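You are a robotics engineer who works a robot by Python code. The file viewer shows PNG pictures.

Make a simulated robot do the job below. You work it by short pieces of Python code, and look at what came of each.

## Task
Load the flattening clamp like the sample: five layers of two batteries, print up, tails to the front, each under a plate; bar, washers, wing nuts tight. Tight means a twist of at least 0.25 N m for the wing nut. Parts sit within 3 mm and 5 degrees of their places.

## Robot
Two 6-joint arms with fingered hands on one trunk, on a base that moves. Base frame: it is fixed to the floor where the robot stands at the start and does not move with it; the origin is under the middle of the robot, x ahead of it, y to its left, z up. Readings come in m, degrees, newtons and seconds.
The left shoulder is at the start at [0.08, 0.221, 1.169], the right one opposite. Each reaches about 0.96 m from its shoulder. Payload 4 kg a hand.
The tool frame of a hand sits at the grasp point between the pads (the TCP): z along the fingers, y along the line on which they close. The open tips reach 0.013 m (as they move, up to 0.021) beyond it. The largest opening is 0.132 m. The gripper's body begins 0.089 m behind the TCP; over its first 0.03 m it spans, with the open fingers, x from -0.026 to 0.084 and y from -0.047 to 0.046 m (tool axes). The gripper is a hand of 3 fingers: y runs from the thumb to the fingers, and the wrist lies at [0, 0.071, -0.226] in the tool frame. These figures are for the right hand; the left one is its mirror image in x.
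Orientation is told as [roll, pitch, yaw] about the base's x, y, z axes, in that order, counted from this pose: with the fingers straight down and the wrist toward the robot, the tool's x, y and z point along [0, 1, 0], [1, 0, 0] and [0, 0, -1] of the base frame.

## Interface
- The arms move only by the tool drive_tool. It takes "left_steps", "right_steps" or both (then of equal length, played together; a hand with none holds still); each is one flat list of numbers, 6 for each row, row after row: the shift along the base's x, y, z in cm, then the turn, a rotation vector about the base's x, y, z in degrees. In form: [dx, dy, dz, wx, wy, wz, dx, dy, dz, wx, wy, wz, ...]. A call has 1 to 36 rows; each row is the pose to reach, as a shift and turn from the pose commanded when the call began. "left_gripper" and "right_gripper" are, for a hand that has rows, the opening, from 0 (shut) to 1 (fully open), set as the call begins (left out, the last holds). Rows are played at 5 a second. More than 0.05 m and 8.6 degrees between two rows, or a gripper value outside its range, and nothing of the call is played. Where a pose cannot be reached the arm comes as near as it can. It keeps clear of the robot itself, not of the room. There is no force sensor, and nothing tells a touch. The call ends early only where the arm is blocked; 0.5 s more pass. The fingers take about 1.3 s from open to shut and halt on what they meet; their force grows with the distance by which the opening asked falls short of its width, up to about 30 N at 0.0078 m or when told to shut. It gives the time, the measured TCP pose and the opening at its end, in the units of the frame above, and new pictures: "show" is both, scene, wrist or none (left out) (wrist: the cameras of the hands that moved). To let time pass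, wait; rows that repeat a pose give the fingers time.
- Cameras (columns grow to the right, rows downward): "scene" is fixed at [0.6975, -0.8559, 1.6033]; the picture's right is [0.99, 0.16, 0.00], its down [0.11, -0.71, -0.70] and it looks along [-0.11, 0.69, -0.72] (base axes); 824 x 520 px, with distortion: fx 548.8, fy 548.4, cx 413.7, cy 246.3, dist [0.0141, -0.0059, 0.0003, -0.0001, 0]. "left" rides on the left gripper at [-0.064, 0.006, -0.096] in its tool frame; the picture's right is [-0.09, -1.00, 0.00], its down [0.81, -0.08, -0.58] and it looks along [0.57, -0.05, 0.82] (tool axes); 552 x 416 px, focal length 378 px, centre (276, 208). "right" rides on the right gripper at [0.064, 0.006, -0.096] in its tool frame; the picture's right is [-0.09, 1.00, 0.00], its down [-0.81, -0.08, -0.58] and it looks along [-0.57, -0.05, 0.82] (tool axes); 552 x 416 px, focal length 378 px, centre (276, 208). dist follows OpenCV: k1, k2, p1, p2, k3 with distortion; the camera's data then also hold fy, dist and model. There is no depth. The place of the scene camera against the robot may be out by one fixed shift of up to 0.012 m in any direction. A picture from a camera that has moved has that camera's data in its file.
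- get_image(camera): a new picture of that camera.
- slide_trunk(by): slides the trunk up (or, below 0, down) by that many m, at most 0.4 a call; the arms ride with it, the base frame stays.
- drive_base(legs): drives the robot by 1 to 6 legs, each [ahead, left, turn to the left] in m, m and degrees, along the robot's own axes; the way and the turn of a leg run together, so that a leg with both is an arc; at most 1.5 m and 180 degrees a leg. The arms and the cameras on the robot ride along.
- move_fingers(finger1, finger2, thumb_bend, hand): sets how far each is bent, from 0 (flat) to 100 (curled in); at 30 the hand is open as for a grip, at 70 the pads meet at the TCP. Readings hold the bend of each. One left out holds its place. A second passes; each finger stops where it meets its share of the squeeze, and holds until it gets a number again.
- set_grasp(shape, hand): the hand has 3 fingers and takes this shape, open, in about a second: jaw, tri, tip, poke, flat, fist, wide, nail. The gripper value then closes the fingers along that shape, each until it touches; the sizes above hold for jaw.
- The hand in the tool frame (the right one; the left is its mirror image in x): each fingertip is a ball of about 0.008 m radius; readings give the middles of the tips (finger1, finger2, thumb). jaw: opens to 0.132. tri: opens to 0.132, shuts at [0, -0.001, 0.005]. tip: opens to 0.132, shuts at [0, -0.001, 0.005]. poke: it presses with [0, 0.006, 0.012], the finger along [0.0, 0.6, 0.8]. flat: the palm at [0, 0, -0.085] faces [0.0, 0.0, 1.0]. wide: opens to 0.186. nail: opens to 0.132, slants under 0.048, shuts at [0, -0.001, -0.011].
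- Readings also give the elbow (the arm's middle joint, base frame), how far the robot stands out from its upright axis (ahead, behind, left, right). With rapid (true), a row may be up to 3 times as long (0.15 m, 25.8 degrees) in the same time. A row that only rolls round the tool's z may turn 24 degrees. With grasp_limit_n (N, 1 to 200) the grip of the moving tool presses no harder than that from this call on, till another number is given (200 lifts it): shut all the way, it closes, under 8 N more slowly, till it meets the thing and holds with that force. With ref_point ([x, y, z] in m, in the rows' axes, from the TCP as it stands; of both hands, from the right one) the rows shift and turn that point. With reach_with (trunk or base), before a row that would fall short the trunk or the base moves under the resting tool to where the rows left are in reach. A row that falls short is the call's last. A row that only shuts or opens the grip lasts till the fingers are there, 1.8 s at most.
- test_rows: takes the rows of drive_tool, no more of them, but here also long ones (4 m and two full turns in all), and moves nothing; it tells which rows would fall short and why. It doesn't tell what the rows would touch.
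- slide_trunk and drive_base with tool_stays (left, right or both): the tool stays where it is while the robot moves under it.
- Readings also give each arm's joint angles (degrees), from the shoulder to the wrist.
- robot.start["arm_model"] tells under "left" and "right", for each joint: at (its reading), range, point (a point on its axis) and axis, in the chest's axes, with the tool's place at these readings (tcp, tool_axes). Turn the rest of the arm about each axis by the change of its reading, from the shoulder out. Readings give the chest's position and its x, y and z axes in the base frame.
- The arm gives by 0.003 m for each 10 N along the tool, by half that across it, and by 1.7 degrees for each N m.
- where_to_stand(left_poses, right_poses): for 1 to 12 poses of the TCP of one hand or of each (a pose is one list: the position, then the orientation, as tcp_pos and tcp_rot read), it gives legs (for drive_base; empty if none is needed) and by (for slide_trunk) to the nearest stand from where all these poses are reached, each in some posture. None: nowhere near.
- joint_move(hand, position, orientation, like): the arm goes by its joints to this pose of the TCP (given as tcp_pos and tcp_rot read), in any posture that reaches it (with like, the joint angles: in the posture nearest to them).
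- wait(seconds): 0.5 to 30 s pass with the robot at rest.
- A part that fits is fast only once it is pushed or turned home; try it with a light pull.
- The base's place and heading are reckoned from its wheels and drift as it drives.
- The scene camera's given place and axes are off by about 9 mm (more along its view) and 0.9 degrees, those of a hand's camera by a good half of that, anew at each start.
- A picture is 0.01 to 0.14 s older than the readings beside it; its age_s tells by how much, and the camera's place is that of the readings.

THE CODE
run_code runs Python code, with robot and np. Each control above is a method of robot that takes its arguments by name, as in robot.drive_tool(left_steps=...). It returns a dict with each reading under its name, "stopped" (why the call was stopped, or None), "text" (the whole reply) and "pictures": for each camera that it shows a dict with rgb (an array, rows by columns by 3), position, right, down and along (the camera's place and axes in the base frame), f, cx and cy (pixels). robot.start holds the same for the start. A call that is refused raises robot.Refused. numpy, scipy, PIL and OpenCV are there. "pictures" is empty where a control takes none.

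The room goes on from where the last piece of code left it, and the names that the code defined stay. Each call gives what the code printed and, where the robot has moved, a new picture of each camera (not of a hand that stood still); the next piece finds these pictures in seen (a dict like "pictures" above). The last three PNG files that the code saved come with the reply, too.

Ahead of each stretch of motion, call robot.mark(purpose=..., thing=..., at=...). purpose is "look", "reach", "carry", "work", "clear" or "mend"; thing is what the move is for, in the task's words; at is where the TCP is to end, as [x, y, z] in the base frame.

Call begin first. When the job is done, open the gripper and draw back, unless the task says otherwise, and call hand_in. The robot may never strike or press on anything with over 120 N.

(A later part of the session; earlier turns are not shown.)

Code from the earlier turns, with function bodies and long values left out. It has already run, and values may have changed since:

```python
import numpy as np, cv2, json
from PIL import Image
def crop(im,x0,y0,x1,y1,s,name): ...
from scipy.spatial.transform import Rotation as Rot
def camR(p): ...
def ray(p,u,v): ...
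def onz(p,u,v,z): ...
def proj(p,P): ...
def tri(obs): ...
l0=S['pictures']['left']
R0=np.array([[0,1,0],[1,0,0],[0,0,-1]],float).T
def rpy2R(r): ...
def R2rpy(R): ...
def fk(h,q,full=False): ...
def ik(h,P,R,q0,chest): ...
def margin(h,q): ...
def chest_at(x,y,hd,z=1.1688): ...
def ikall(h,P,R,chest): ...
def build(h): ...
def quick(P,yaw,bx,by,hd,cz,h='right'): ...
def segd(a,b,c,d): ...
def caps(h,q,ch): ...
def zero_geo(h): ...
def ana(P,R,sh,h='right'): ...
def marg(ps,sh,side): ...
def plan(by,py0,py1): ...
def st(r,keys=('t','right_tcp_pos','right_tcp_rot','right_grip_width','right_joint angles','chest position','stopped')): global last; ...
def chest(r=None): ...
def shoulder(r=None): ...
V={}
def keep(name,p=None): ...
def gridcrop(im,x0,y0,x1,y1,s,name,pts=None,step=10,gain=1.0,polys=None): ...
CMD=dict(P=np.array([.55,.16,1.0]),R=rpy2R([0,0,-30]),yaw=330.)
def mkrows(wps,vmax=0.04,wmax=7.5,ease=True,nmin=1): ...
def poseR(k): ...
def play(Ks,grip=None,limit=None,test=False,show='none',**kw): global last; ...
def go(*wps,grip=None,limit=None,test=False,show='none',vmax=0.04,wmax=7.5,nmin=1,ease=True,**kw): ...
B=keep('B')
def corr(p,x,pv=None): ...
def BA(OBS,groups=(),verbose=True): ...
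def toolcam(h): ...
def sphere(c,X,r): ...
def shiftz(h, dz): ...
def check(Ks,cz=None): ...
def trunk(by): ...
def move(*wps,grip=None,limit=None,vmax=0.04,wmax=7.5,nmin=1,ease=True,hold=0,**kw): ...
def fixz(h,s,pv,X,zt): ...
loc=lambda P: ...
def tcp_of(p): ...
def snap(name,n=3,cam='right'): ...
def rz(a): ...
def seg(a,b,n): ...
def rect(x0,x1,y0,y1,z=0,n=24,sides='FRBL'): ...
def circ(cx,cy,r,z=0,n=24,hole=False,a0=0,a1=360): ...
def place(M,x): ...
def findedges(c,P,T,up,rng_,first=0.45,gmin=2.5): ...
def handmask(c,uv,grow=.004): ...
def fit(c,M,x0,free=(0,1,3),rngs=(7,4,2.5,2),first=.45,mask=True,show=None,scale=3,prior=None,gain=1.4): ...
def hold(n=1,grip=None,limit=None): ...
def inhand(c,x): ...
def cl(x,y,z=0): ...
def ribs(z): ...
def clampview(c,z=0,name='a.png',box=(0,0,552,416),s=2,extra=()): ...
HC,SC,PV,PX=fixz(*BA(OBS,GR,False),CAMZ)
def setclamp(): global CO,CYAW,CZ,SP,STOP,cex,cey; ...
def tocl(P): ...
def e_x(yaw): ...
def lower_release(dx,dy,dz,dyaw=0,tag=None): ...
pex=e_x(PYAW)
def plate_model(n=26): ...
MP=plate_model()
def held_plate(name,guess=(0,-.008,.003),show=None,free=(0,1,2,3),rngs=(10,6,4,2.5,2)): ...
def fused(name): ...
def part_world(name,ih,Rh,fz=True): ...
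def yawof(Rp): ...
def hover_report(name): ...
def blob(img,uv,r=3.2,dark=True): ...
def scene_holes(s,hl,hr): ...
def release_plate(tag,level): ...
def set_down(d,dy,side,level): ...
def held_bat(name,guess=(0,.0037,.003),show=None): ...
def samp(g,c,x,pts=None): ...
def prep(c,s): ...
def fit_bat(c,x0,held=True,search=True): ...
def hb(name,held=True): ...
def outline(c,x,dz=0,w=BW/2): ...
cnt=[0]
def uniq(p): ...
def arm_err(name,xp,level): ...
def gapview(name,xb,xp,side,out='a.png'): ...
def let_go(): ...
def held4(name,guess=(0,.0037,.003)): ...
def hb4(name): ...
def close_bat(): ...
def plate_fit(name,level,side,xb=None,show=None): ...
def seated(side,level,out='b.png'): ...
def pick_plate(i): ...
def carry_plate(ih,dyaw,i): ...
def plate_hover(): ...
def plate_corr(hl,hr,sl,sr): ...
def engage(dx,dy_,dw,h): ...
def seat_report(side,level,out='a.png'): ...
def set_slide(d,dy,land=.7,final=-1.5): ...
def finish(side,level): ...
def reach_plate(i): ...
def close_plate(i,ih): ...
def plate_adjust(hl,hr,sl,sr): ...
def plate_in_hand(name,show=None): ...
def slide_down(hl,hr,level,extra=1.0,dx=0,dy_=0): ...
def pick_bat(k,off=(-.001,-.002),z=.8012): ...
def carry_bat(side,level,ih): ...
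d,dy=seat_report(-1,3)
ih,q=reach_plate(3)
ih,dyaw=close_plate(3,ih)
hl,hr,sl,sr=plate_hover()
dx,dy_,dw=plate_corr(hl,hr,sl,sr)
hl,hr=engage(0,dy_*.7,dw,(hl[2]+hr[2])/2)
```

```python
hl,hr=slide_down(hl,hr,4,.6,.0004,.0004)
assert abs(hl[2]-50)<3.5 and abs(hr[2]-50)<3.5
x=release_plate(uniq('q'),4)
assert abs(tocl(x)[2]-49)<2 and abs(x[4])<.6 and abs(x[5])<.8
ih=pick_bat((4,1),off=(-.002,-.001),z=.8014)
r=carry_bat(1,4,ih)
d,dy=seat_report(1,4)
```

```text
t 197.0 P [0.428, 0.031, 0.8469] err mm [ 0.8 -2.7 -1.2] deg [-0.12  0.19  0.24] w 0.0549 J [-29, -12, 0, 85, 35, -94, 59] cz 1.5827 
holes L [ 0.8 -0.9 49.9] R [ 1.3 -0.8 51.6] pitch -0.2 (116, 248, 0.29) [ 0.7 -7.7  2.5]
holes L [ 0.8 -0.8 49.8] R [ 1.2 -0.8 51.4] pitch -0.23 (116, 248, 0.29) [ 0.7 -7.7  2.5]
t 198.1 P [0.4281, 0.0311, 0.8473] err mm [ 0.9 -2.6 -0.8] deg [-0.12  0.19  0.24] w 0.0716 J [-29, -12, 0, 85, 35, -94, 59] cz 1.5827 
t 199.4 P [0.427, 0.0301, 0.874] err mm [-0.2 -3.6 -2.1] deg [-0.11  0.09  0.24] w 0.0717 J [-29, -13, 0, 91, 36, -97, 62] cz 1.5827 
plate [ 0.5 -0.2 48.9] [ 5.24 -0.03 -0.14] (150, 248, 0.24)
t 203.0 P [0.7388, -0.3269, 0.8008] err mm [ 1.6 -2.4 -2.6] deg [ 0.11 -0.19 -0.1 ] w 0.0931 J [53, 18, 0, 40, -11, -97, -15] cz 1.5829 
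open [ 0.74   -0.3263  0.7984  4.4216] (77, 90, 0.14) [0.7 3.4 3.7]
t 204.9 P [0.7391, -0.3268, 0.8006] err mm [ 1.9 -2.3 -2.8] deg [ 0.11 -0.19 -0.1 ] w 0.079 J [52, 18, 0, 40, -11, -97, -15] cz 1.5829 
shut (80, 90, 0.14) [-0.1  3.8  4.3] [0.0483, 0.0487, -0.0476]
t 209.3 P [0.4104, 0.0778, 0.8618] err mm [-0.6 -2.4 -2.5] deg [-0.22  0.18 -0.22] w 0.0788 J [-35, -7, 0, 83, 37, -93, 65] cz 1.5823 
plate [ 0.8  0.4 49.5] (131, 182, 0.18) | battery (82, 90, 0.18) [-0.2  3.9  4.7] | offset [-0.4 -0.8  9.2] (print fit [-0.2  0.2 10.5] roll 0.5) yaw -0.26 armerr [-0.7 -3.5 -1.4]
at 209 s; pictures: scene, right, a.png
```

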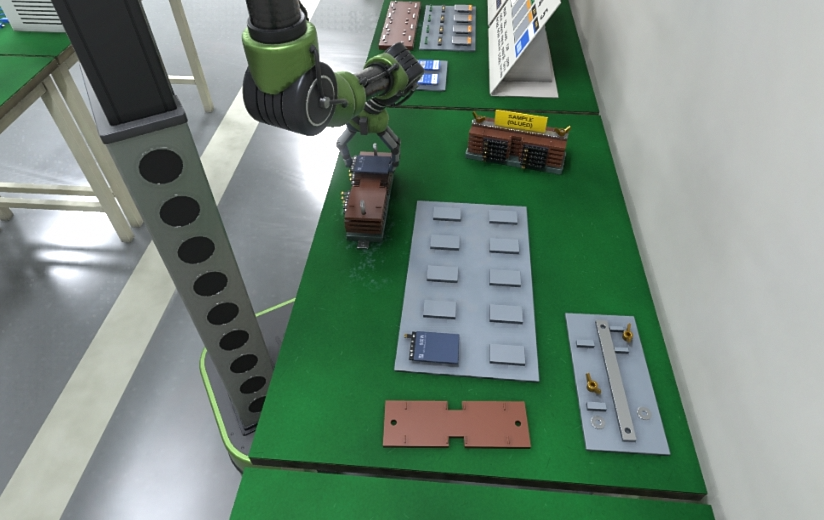

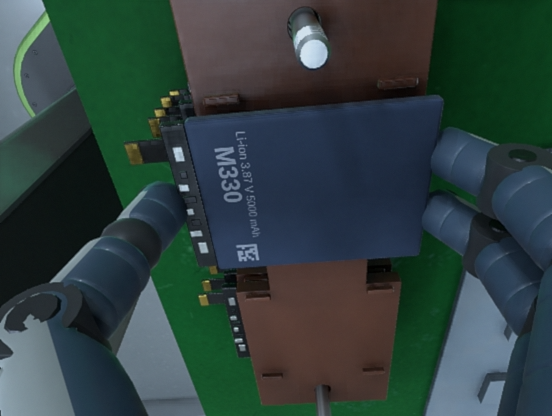

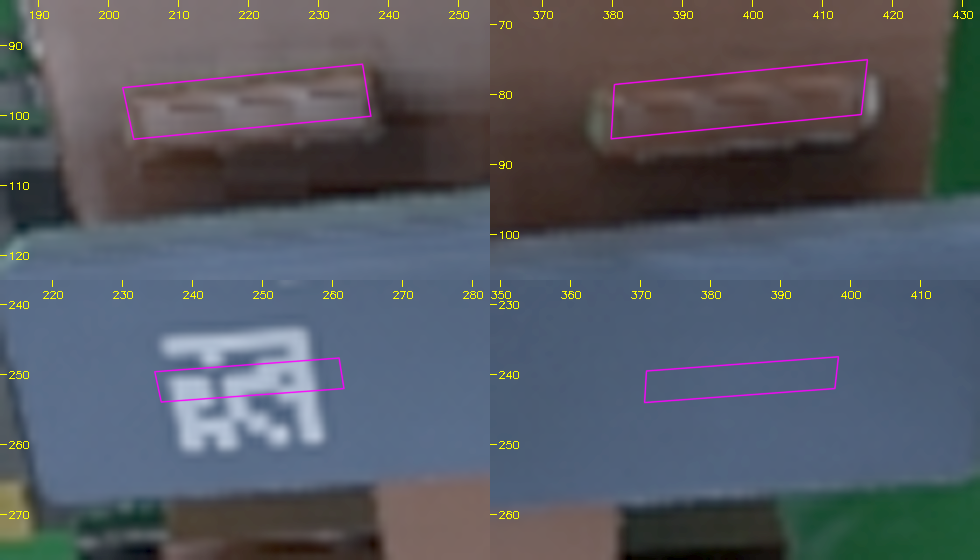

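```python
set_slide(d+[.3,.3,0],dy,land=.4,final=-1.7)
d,dy=seat_report(1,4)
```

```text
t 210.9 P [0.4107, 0.0759, 0.852] err mm [-0.  -2.3 -2.1] deg [-0.21  0.08  0.02] w 0.0788 J [-35, -6, 0, 81, 37, -92, 64] cz 1.5823 
plate [ 0.8 -0.2 49.2] (108, 189, 0.27) | battery (76, 90, 0.2) [-0.4  3.9  4.7] | offset [-0.6 -1.9 -0.4] (print fit [-0.5 -0.8  0.9] roll 0.3) yaw 0.18 armerr [-0.5 -2.4 -0.8]
at 211 s; pictures: scene, right, a.png
```

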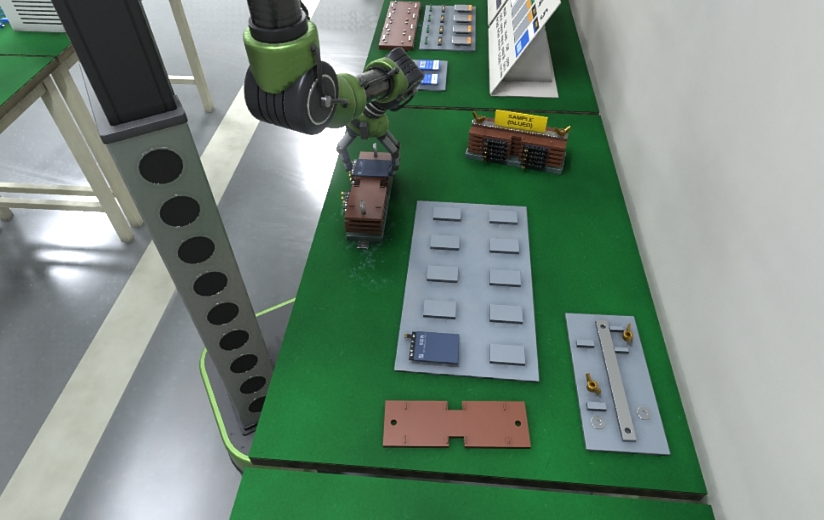

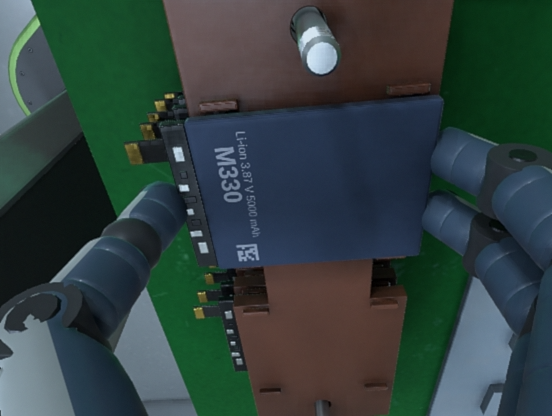

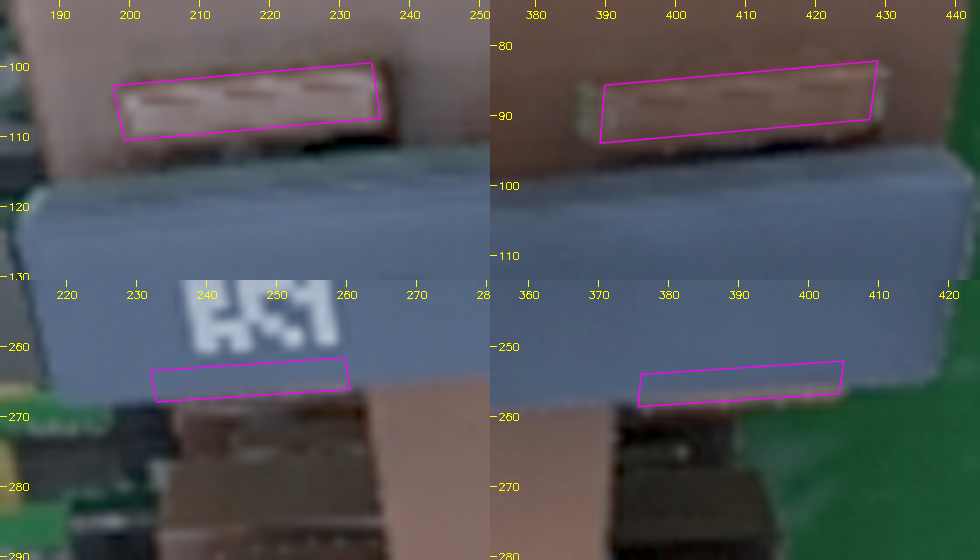

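```python
finish(1,4)
ih=pick_bat((4,0),off=(-.002,-.001),z=.8018)
r=carry_bat(-1,4,ih)
d,dy=seat_report(-1,4)
```

```text
t 212.0 P [0.4107, 0.0757, 0.852] err mm [-0.  -2.5 -2.1] deg [-0.21  0.08  0.02] w 0.0928 J [-35, -6, 0, 81, 37, -92, 64] cz 1.5823 
t 213.2 P [0.4125, 0.075, 0.8803] err mm [ 1.8 -3.2 -1.8] deg [-0.21  0.08  0.02] w 0.0929 J [-35, -8, 0, 87, 37, -96, 66] cz 1.5823 
SEATED offset [-0.4 -1.3  4. ] yaw 0.09 roll 0.28 (88, 90, 0.11) (128, 190, 0.18) plate [-0.2  0.1 50.3] armerr [ 0.2 -4.  -2.5]
t 217.0 P [0.6178, -0.3348, 0.8006] err mm [ 2.5 -1.2 -1.2] deg [-0.21  0.08  0.1 ] w 0.0929 J [59, -3, 0, 67, -16, -102, -23] cz 1.5823 
open [ 0.6188 -0.3346  0.7991  4.4797] (82, 90, 0.13) [0.3 1.8 3.1]
t 218.3 P [0.6182, -0.3348, 0.8005] err mm [ 2.9 -1.2 -1.3] deg [-0.3  -0.02  0.1 ] w 0.0789 J [59, -3, 0, 67, -16, -102, -23] cz 1.5823 
shut (75, 90, 0.13) [0.2 4.3 3. ] [0.0492, 0.0484, -0.0481]
t 221.7 P [0.4216, -0.0168, 0.8598] err mm [ 2.7 -2.9 -3.2] deg [ 0.11 -0.09  0.08] w 0.0781 J [-26, -19, 0, 93, 34, -96, 56] cz 1.5826 
plate [-0.2 -0.6 48.8] (68, 162, 0.48) | battery (82, 90, 0.18) [-0.3  4.1  3.8] | offset [ 2.2 -1.3  8.7] (print fit [ 2.1 -1.2  8.9] roll 0.2) yaw -0.37 armerr [ 2.7 -3.3 -1.5]
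at 222 s; pictures: scene, right, a.png
```

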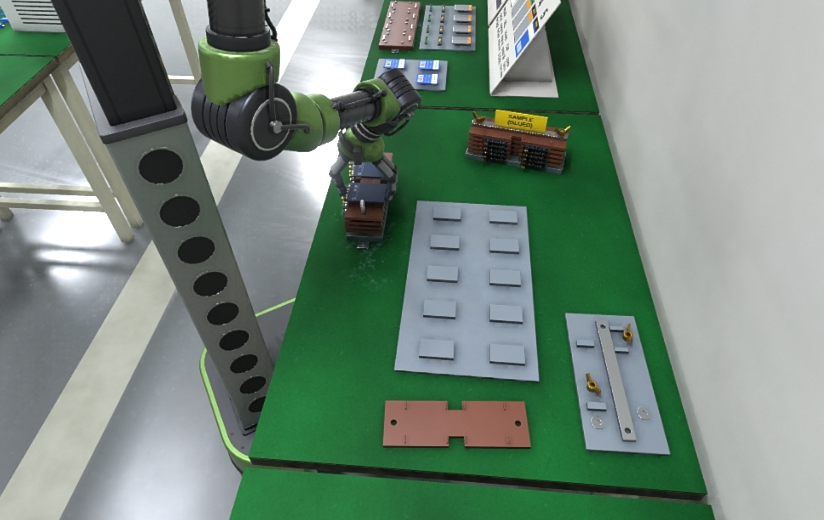

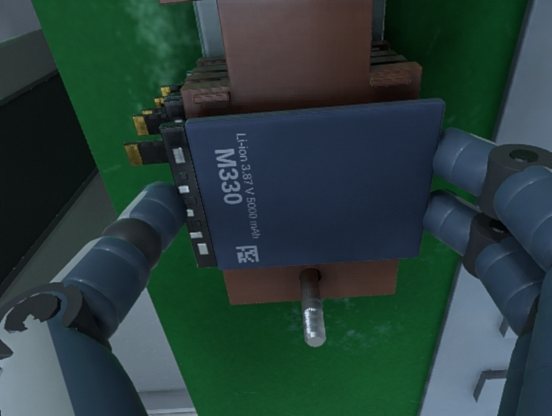

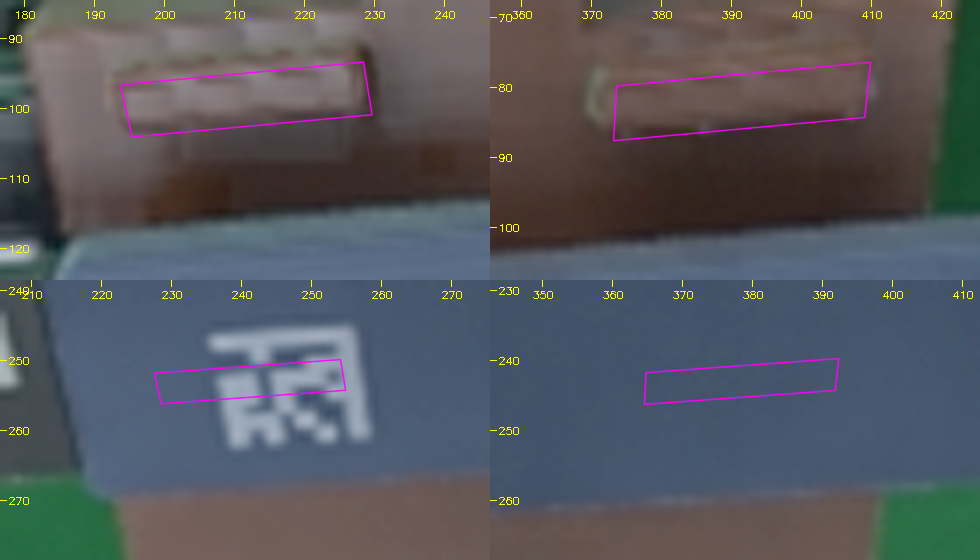

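```python
set_slide(d+[.3,0,-.4],dy,land=.2,final=-2.0)
d,dy=seat_report(-1,4)
```

```text
t 223.4 P [0.4194, -0.0192, 0.8509] err mm [ 1.1 -3.9 -2.7] deg [0.1  0.01 0.11] w 0.0781 J [-26, -19, 0, 92, 34, -95, 56] cz 1.5826 
plate [-0.2 -0.6 49. ] (71, 168, 0.33) | battery (80, 90, 0.17) [-0.1  4.1  3.8] | offset [-0.4 -1.2  0.9] (print fit [-0.5 -1.4  0.9] roll 0.5) yaw 0.01 armerr [ 0.6 -2.3  0.1]
at 223 s; pictures: scene, right, a.png
```

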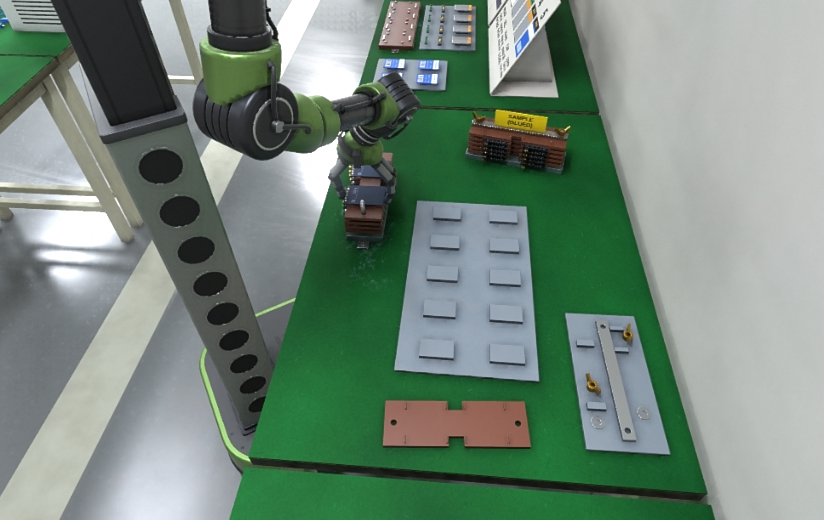

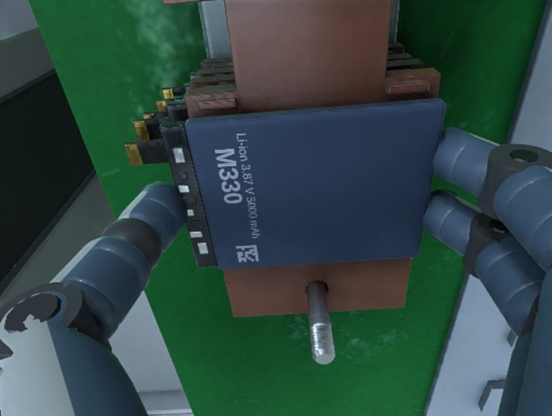

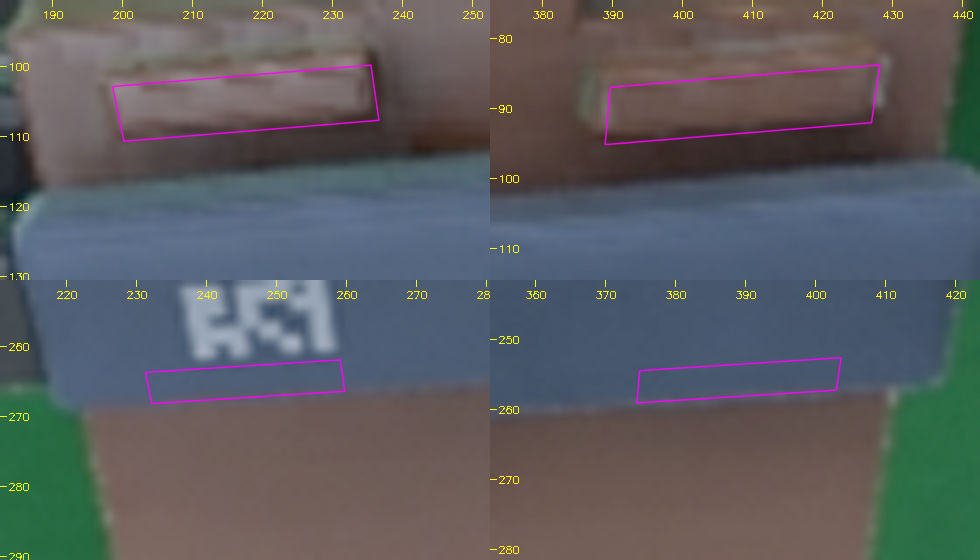

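```python
finish(-1,4)
ih,q=reach_plate(3.45)
c=corr(V['p%d'%cnt[0]],HC);P,R=tcp_of(V['p%d'%cnt[0]])
x,q=fit(c,MP,[.6668,-.4627,.7868,279.05],free=(0,1,2,3),rngs=(8,5,3,2),show='a.png',scale=2);print(x,q,inhand('p%d'%cnt[0],x)*1000)
```

```text
t 224.5 P [0.4196, -0.019, 0.8507] err mm [ 1.3 -3.7 -2.9] deg [0.1  0.01 0.11] w 0.0925 J [-26, -19, 0, 92, 34, -95, 56] cz 1.5826 
t 225.8 P [0.418, -0.0197, 0.8806] err mm [-0.3 -4.4 -1. ] deg [0.2  0.02 0.11] w 0.0925 J [-26, -21, 0, 98, 34, -98, 58] cz 1.5826 
SEATED offset [-0.  -0.1  5.2] yaw -0.06 roll -0.08 (88, 90, 0.15) (74, 170, 0.31) plate [ 0.7 -1.7 49.4] armerr [-0.6 -3.2 -0.6]
t 230.0 P [0.6691, -0.4721, 0.7931] err mm [ 0.9 -4.3 -2.7] deg [-0.21  0.07 -0.05] w 0.0747 J [87, 21, 0, 34, 20, -90, 26] cz 1.5836 
open (170, 248, 0.09) [ 0.5 -9.6  8.1] -0.13
[  0.6668  -0.4629   0.7864 278.9511   0.       0.    ] (170, 248, 0.11) [ 0.4975 -9.6059  8.1797]
at 230 s; pictures: scene, right, a.png
```

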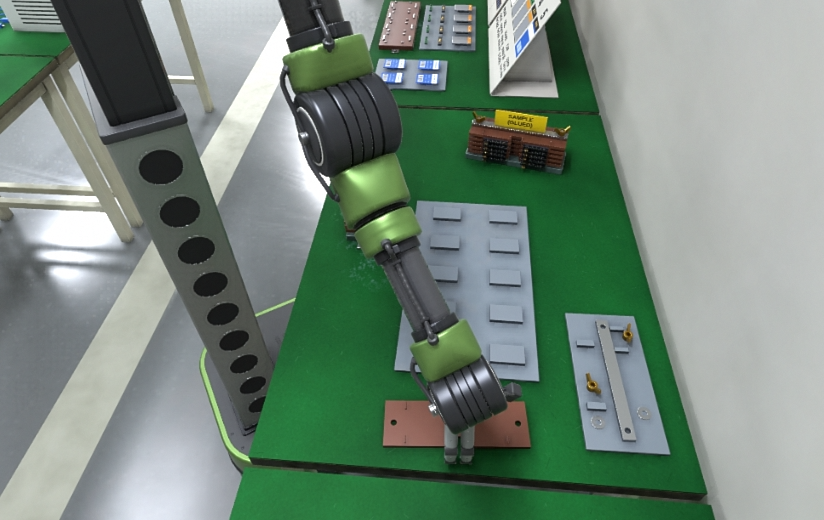

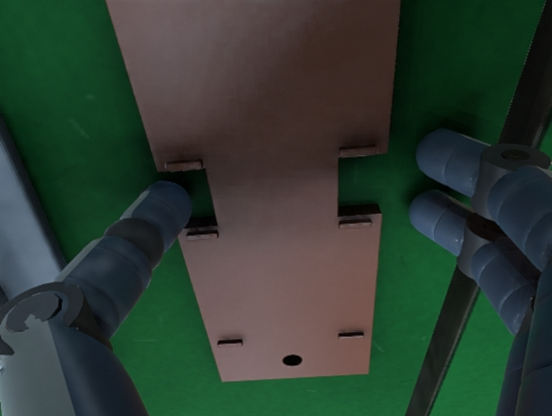

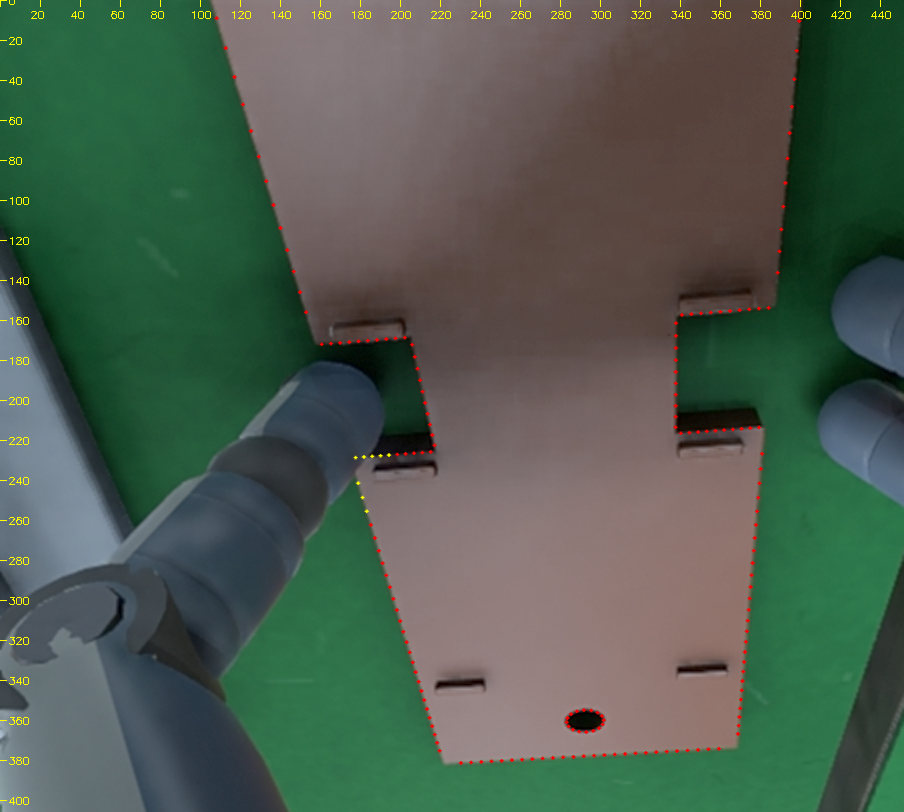

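```python
def plate_in_hand(name,show=None,gz=None):
    c=corr(V[name],HC);P,R=tcp_of(V[name]);best=None;yw=R2rpy(R)[2];gz=gz or GZ
    for gx,ro in [(g,0) for g in(-.006,-.003,0,.003)]+[(0,r_) for r_ in(-6,-4,-2,2,4)]:
        rv=rz(yw)@[ro,0,0]
        x,q=fit(c,MP,[*(P+R@[gx,-.008,gz]),yw,rv[0],rv[1]],free=(0,1,2,3),rngs=(12,6,3))
        x,q=fit(c,MP,x,free=(0,1,2,3,4,5),rngs=(3,2))
        if best is None or q[0]-q[2]*30>best[1][0]-best[1][2]*30: best=(x,q)
    x,q=fit(c,MP,best[0],free=(0,1,2,3,4,5),rngs=(2,),show=show,scale=2)
    return inhand(name,x),R.T@place(MP[:1],x)[2],q
GZ=.007
T=CMD['P']+rpy2R([0,0,279.05])@[.0003,-.001,.0006]
r=play(np.array([np.r_[T,CMD['yaw'],0,0]]*5),grip=0,limit=15);print(r['right_fingertips'])
n=uniq('p');snap(n);ih,Rh,q=plate_in_hand(n);print('shut',q,(ih*1000).round(1),round(yawof(R0@Rh),2))
assert .050<r['right_grip_width']<.061
robot.mark(purpose='carry',thing='plate 5',at=[float(v) for v in cl(.008,0,.068)])
r=move((CMD['P']+[0,0,.018],279.05),vmax=.008);print(r['right_fingertips'])
n=uniq('p');snap(n);ih,Rh,q=plate_in_hand(n);dyaw=yawof(R0@Rh);print('lifted',q,(ih*1000).round(1),round(dyaw,2),Rot.from_matrix(R0@Rh).as_rotvec(degrees=True))
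```

```text
t 231.6 P [0.6695, -0.4716, 0.7934] err mm [ 1.2 -4.8 -1.8] deg [-0.21  0.07  0.05] w 0.0562 J [87, 21, 0, 34, 20, -90, 26] cz 1.5835 
[[0.0127, 0.0359, 0.0044], [-0.012, 0.0361, 0.0045], [0.0003, -0.0366, 0.004]]
shut (141, 248, 0.1) [-0.  -9.1  8.5] -0.17
t 234.0 P [0.6687, -0.4719, 0.8119] err mm [ 0.4 -5.1 -1.3] deg [-0.21  0.07  0.05] w 0.0 J [87, 17, 0, 44, 20, -96, 28] cz 1.5835 
[[0.0115, 0.0094, 0.0062], [-0.0124, 0.0092, 0.0051], [-0.0007, -0.0077, 0.0036]]
lifted (43, 248, 0.18) [-14.2  -6.8  21.2] -1.22 [ 3.1478 -0.1102 -1.2224]
at 234 s; pictures: scene, right
```

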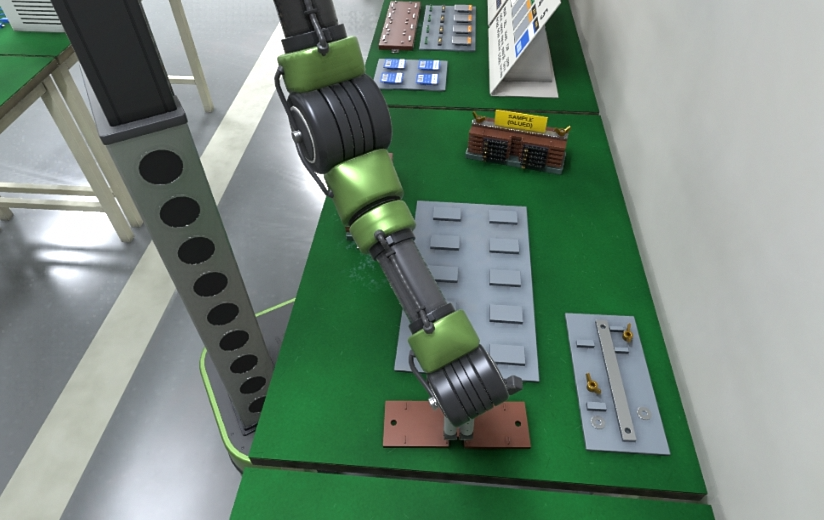

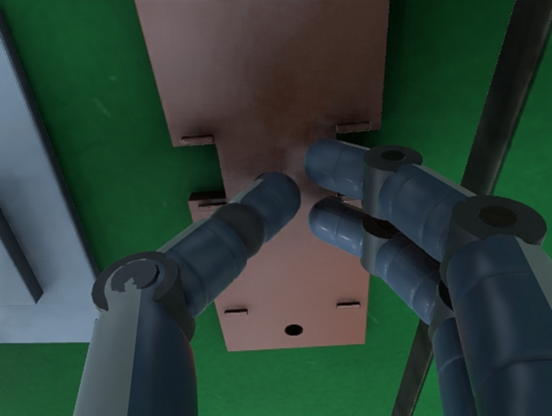

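```python
n=uniq('p');c=snap(n);x,q=fit(c,MP,[.6668,-.4627,.7868,279.05],free=(0,1,2,3),rngs=(8,5,3,2));ih=inhand(n,x);print(x,q,ih*1000)
robot.mark(purpose='mend',thing='plate 5, grip it deeper',at=[.668,-.47,.792])
R=tcp_of(V[n])[1];T=CMD['P']+R@(ih-[0,-.008,.0052]);print(T,CMD['P'])
zs=[CMD['P'][2]]*3+[CMD['P'][2]-.004,T[2]+.010,T[2]+.005,T[2]+.002,T[2]]
r=play(np.array([np.r_[T[:2],z,279.05,0,0] for z in zs]),grip=.56);print(r['right_fingertips'])
n=uniq('p');c=snap(n);x,q=fit(c,MP,[.6668,-.4627,.7868,279.05],free=(0,1,2,3),rngs=(8,5,3,2));ih=inhand(n,x);print(x,q,ih*1000)
```

```text
[  0.6655  -0.464    0.7872 278.931    0.       0.    ] (114, 248, 0.11) [ 1.4408 -8.0458 25.151 ]
[ 0.6697 -0.4666  0.7932] [ 0.6683 -0.4668  0.8132]
t 236.1 P [0.6691, -0.4711, 0.7933] err mm [-0.6 -4.5  0.1] deg [-0.38 -0.16  0.05] w 0.073 J [87, 21, 0, 34, 20, -90, 26] cz 1.582 
[[0.0117, 0.0448, 0.0046], [-0.0117, 0.0447, 0.0048], [-0.0002, -0.0456, 0.0052]]
[  0.6662  -0.4641   0.7868 279.0065   0.       0.    ] (167, 248, 0.11) [-0.4425 -7.8848  8.1843]
at 236 s; pictures: scene, right
```

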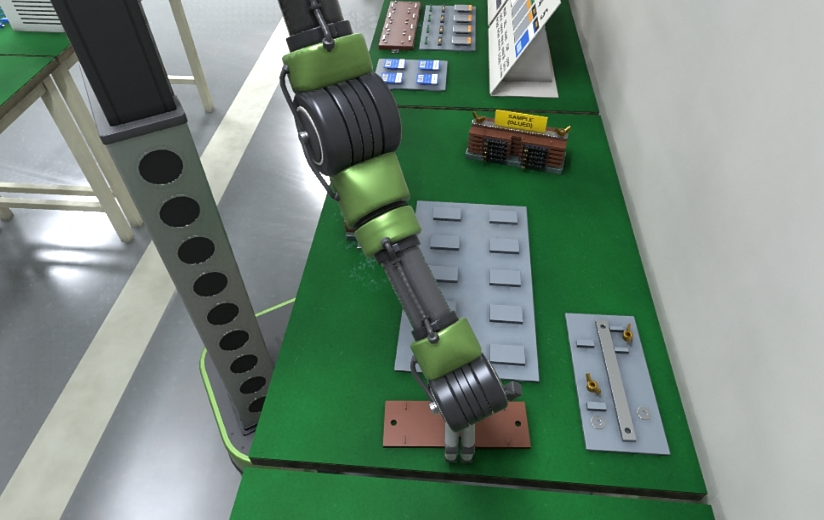

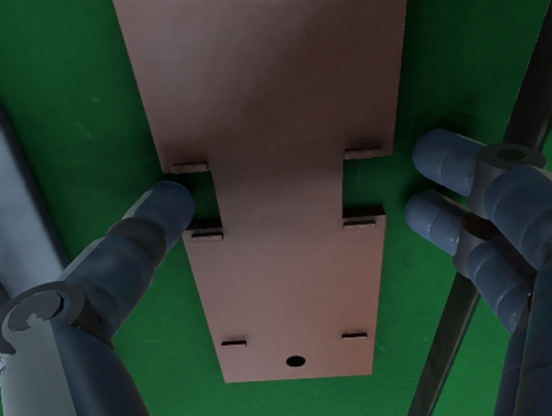

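```python
robot.mark(purpose='mend',thing='plate 5, change to the nail grip',at=[.668,-.465,.815])
r=move((CMD['P']+[-.0008,.004,.022],279.05),vmax=.012)
r=robot.set_grasp(shape='nail',hand='right');st(r);print(r['right_fingertips'],r['right_bend'])
r=hold(1,grip=.40);print(r['right_fingertips'],r['right_bend'])
```

```text
t 237.5 P [0.6699, -0.4669, 0.8138] err mm [ 1.  -4.3 -1.4] deg [-0.2  -0.03  0.05] w 0.0737 J [86, 16, 0, 46, 21, -97, 29] cz 1.5829 
238.4 | [0.6695, -0.4668, 0.814] | [0.0, -0.2, -80.9] | 0.1312 | [86.4, 15.9, 0.0, 46.5, 20.9, -96.9, 29.4] | [0.1944, -0.0998, 1.5829] | None
[[0.0117, 0.073, 0.0067], [-0.0117, 0.0727, 0.0052], [0.0, -0.0748, 0.0041]] [30.0, 30.0, 30.0]
t 240.4 P [0.6695, -0.4669, 0.814] err mm [ 0.6 -4.3 -1.2] deg [-0.2  -0.03  0.05] w 0.0532 J [86, 16, 0, 46, 21, -97, 29] cz 1.5829 
[[0.0122, 0.0335, -0.0062], [-0.0124, 0.0334, -0.0064], [0.0, -0.0354, -0.0078]] [56.0, 57.0, 48.0]
at 240 s; pictures: scene, right
```

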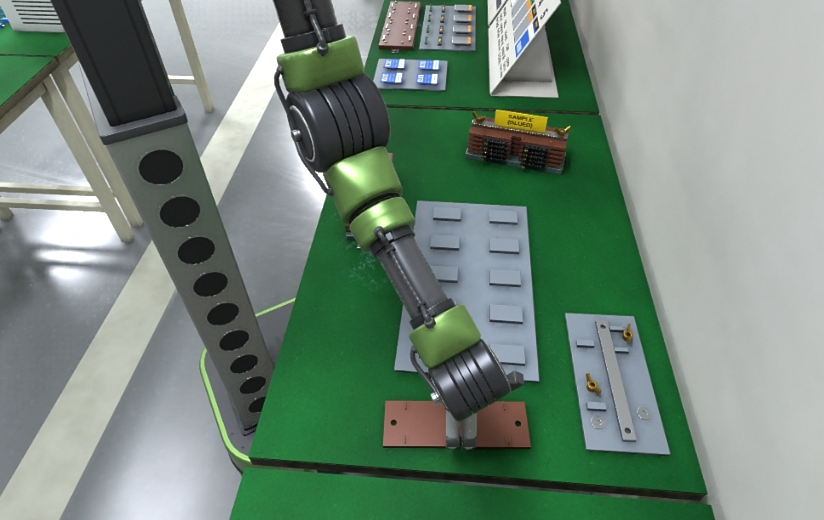

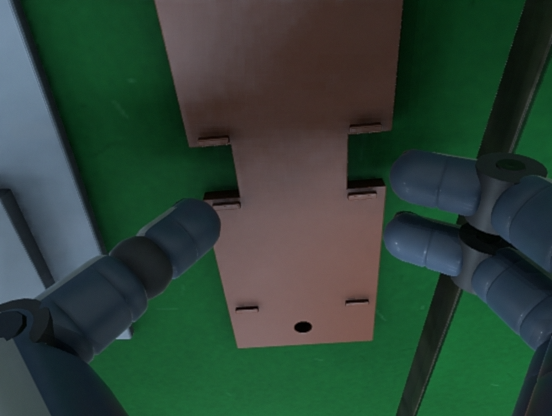

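```python
n=uniq('n');c=snap(n,n=8)
pol=[sphere(toolcam(HC),t,.008) for t in last['right_fingertips']]
a=gridcrop(c['rgb'],100,170,240,310,4,None,gain=2.2,polys=pol);b=gridcrop(c['rgb'],370,140,510,280,4,None,gain=2.2,polys=pol)
Image.fromarray(np.hstack([a,b])).save('a.png')
gridcrop(l0['rgb'],440,165,552,300,6,'b.png',gain=1.8)
gridcrop(B['rgb'],35,175,125,260,8,'c.png',gain=2.0);
```

```text
at 240 s; pictures: a.png, b.png, c.png
```

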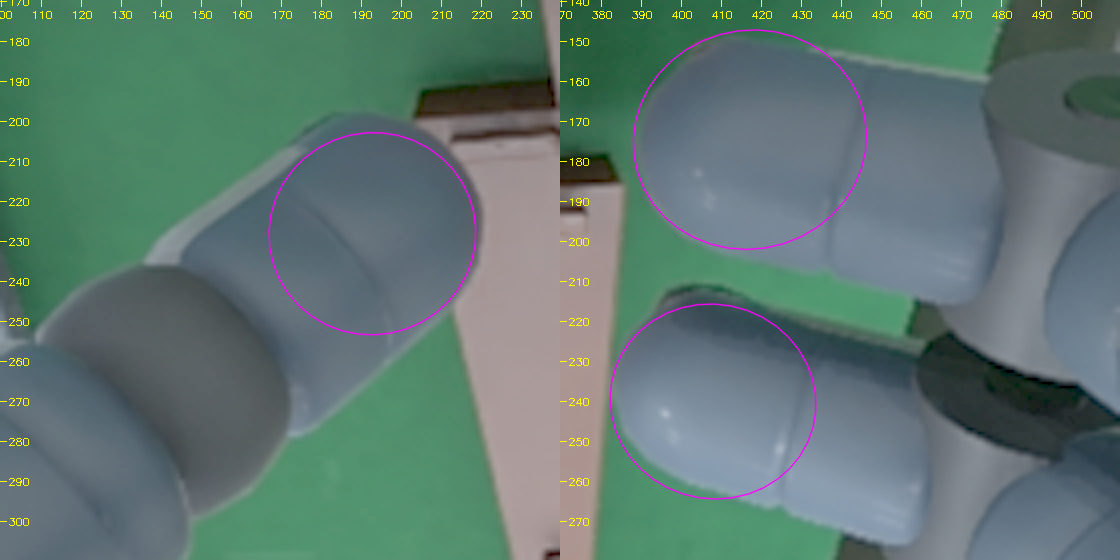

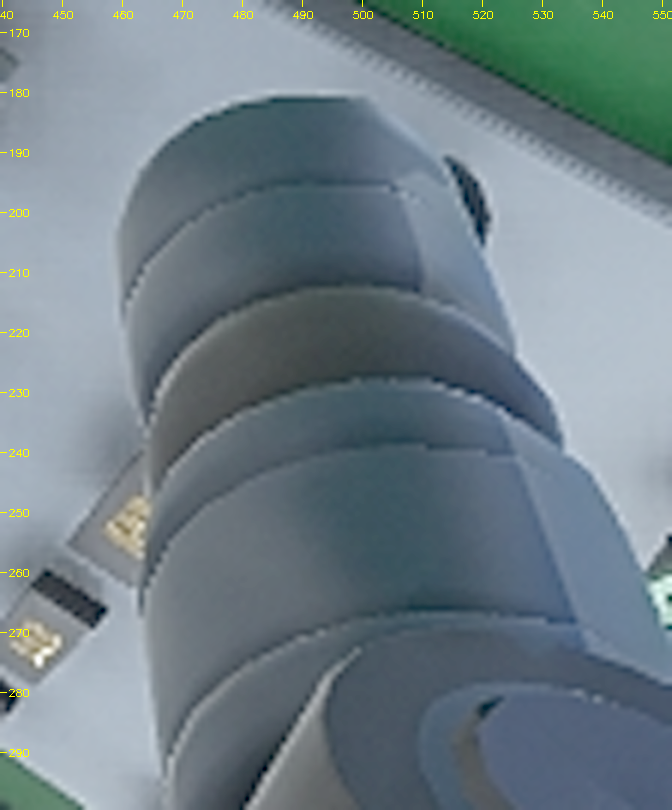

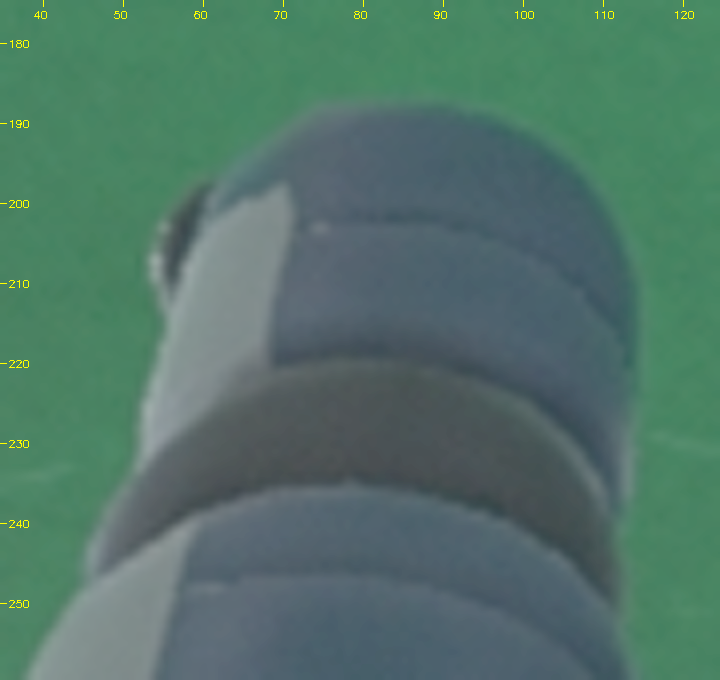

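```python
tc=toolcam(HC)
def onx(u,v,x):
    o,d=ray(tc,u,v);return o+d*(x-o[0])/d[0]
for nm,uv,tip in [('nail53',(507,166),(.0122,.0335,-.0062)),('jaw55',(475,154),(.0128,.0363,.0045)),('jaw76',(516,154),(.012,.046,.005)),('jaw0',(394,155),(.0115,.0094,.0062))]:
    for xx in (.021,.023):
        J=onx(*uv,xx);d=np.array(tip)-J;print(nm,xx,J,'len',round(np.hypot(d[1],d[2])*1000,1),'slant',round(np.degrees(np.arctan2(-d[1],d[2]))))
s=snap(uniq('s'),cam='scene');gridcrop(s['rgb'],555,305,680,462,7,'a.png',gain=1.1);
```

```text
nail53 0.021 [ 0.021   0.0504 -0.0201] len 21.9 slant 51
nail53 0.023 [ 0.023   0.0483 -0.0234] len 22.7 slant 41
jaw55 0.021 [ 0.021   0.0458 -0.0126] len 19.6 slant 29
jaw55 0.023 [ 0.023   0.0439 -0.0163] len 22.1 slant 20
jaw76 0.021 [ 0.021   0.0555 -0.0144] len 21.6 slant 26
jaw76 0.023 [ 0.023   0.0532 -0.018 ] len 24.1 slant 17
jaw0 0.021 [ 0.021   0.0255 -0.0095] len 22.5 slant 46
jaw0 0.023 [ 0.023   0.0243 -0.0133] len 24.5 slant 37
at 240 s; pictures: a.png
```

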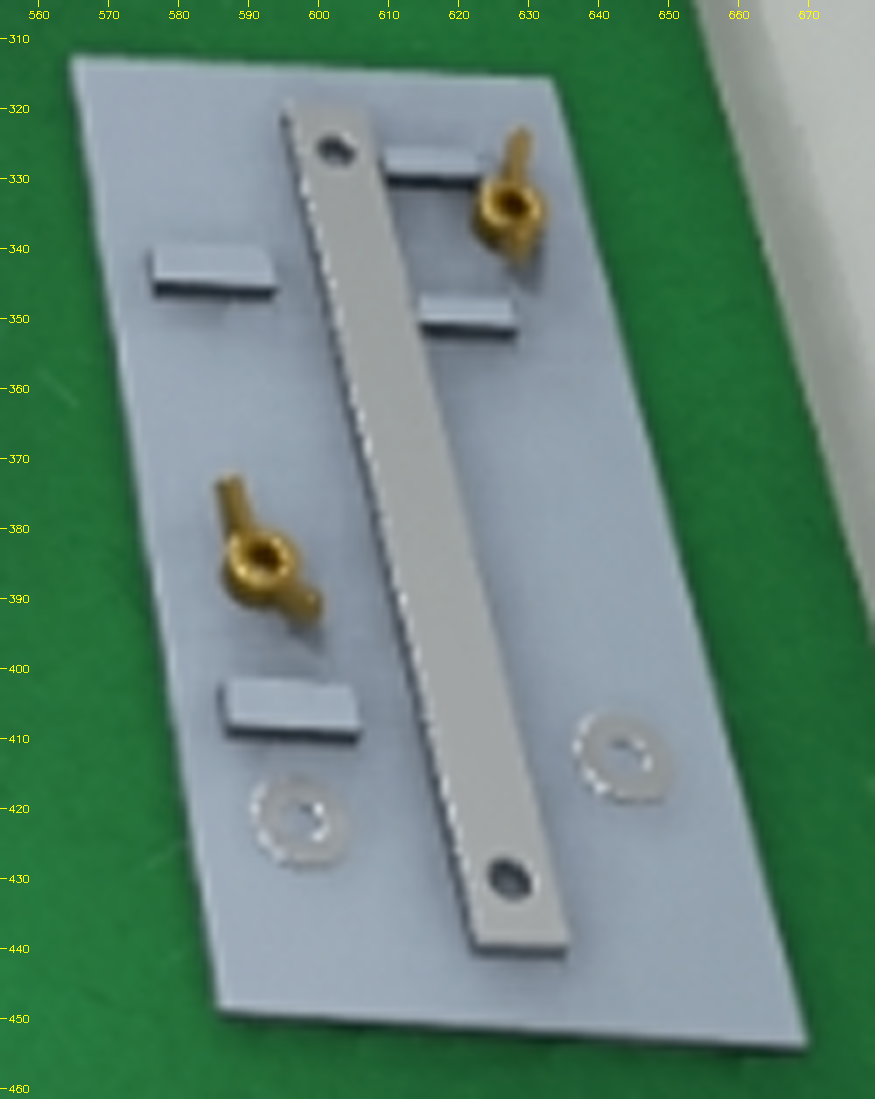

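```python
r=robot.set_grasp(shape='jaw',hand='right');st(r)
T=np.array([.6693,-.4666,.7885])
zs=[CMD['P'][2]]*3+[.811,.805,.799,.795,.792,.790,T[2]]
r=play(np.array([np.r_[T[:2],z,279.05,0,0] for z in zs]),grip=.54);print(r['right_fingertips'])
n=uniq('p');c=snap(n);x,q=fit(c,MP,[.6668,-.4627,.7868,279.05],free=(0,1,2,3),rngs=(8,5,3,2));ih=inhand(n,x);print(x,q,ih*1000)
```

```text
241.3 | [0.6695, -0.4669, 0.814] | [0.0, -0.2, -80.9] | 0.1319 | [86.4, 15.9, 0.0, 46.5, 20.9, -96.9, 29.4] | [0.1944, -0.0998, 1.5829] | None
t 244.0 P [0.6678, -0.4696, 0.7934] err mm [-1.5 -3.   4.9] deg [-0.3  -0.05  0.05] w 0.0686 J [87, 22, 0, 32, 20, -89, 26] cz 1.5829 
[[0.012, 0.0428, 0.0053], [-0.0118, 0.0417, 0.0052], [0.0, -0.044, 0.004]]
[  0.6657  -0.4628   0.7864 279.0709   0.       0.    ] (168, 248, 0.1) [-0.1435 -8.2934  8.1337]
at 244 s; pictures: scene, right
```

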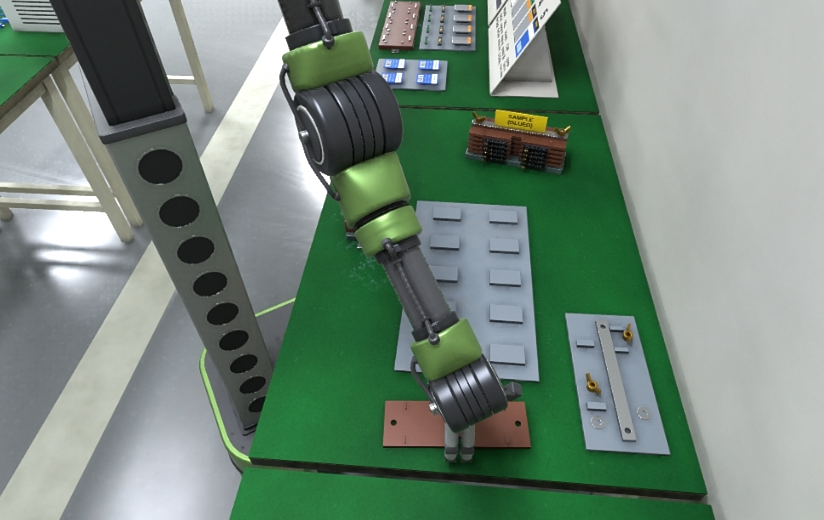

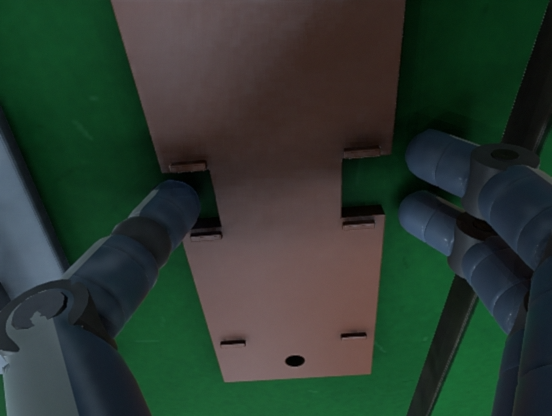

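```python
tv=-1.4*pex[:2]
T=np.array([.6695,-.4666,.7932])
r=play(np.array([np.r_[T-[0,0,.002],279.05,tv*.5],np.r_[T,279.05,tv]]));print(r['right_fingertips'])
n=uniq('p');c=snap(n);x,q=fit(c,MP,[.6668,-.4627,.7868,279.05],free=(0,1,2,3),rngs=(8,5,3,2));ih=inhand(n,x);print(x,q,ih*1000)
r=hold(4,grip=0,limit=8);print(r['right_fingertips'])
n=uniq('p');snap(n);ih,Rh,q=plate_in_hand(n);print('shut',q,(ih*1000).round(1),Rot.from_matrix(R0@Rh).as_rotvec(degrees=True))
```

```text
t 245.1 P [0.671, -0.4716, 0.7941] err mm [ 1.5 -5.   0.9] deg [0.28 0.14 0.05] w 0.074 J [87, 20, 0, 36, 20, -90, 27] cz 1.5831 
[[0.0119, 0.0445, 0.0053], [-0.0123, 0.0448, 0.006], [0.0, -0.0452, 0.0036]]
[  0.6653  -0.4642   0.7871 279.0119   0.       0.    ] (168, 248, 0.15) [-0.2268 -8.8972  8.5534]
t 247.4 P [0.6687, -0.4696, 0.7939] err mm [-0.8 -3.   0.7] deg [0.38 0.16 0.15] w 0.0559 J [86, 20, 0, 37, 20, -90, 27] cz 1.5831 
[[0.0116, 0.034, 0.0049], [-0.0124, 0.0348, 0.0044], [-0.0002, -0.039, 0.004]]
shut (141, 248, 0.09) [ -0.1 -10.9   8.3] [ 0.1092  1.0153 -0.035 ]
at 247 s; pictures: scene, right
```

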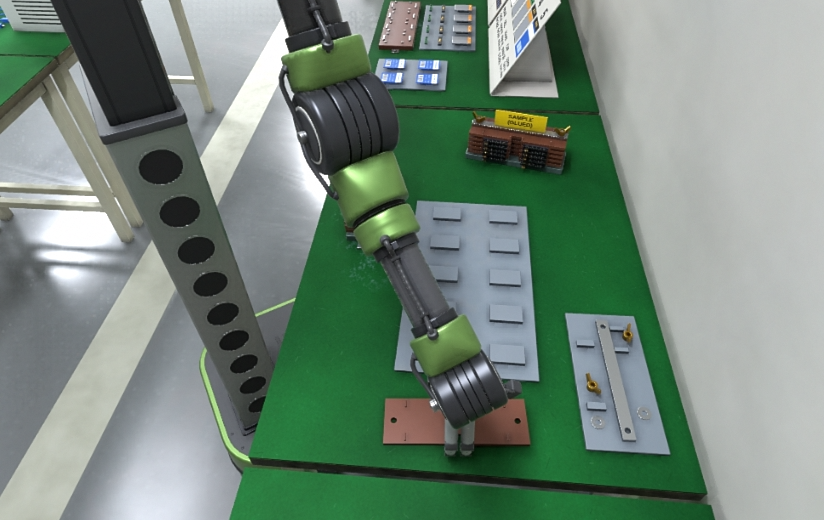

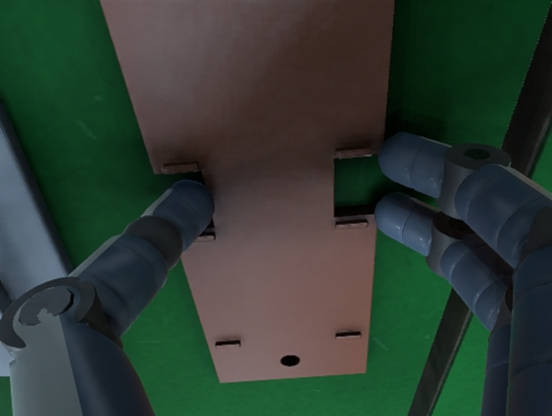

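```python
robot.mark(purpose='mend',thing='plate 5, straighten the fingers for a lower grip',at=[.668,-.461,.825])
P0=CMD['P'].copy()
Ks=np.array([np.r_[P0+[0,0,.002],279.05,tv],np.r_[P0+[0,0,.002],279.05,tv],np.r_[P0+[0,0,.002],279.05,tv],np.r_[P0+[0,.003,.014],279.05,tv*.5],np.r_[P0+[-.001,.007,.028],279.05,0,0],np.r_[P0+[-.001,.008,.034],279.05,0,0]])
r=play(Ks,grip=1.0)
r=robot.move_fingers(finger1=6,finger2=6,thumb_bend=6,hand='right');st(r);print(r['right_fingertips'],r['right_bend'])
n=uniq('n');c=snap(n)
x,q=fit(c,MP,[.6665,-.460,.7868,279.05],free=(0,1,2,3),rngs=(10,6,3,2));print(x,q,inhand(n,x)*1000)
```

```text
t 249.3 P [0.6673, -0.461, 0.8267] err mm [-1.2 -2.4 -0.5] deg [-0.03  0.2   0.05] w 0.1321 J [86, 14, 0, 52, 21, -100, 31] cz 1.5831 
250.7 | [0.6673, -0.461, 0.827] | [-0.2, 0.0, -80.9] | 0.1773 | [86.3, 13.6, 0.0, 52.2, 21.1, -100.1, 30.8] | [0.1933, -0.099, 1.5831] | None
[[0.0128, 0.0957, -0.0058], [-0.012, 0.0914, -0.0029], [0.0004, -0.0962, -0.0082]] [8.0, 11.0, 12.0]
[  0.6661  -0.4598   0.7882 279.1099   0.       0.    ] (176, 248, 0.1) [ 0.9173 -2.6254 40.1616]
at 251 s; pictures: scene, right
```

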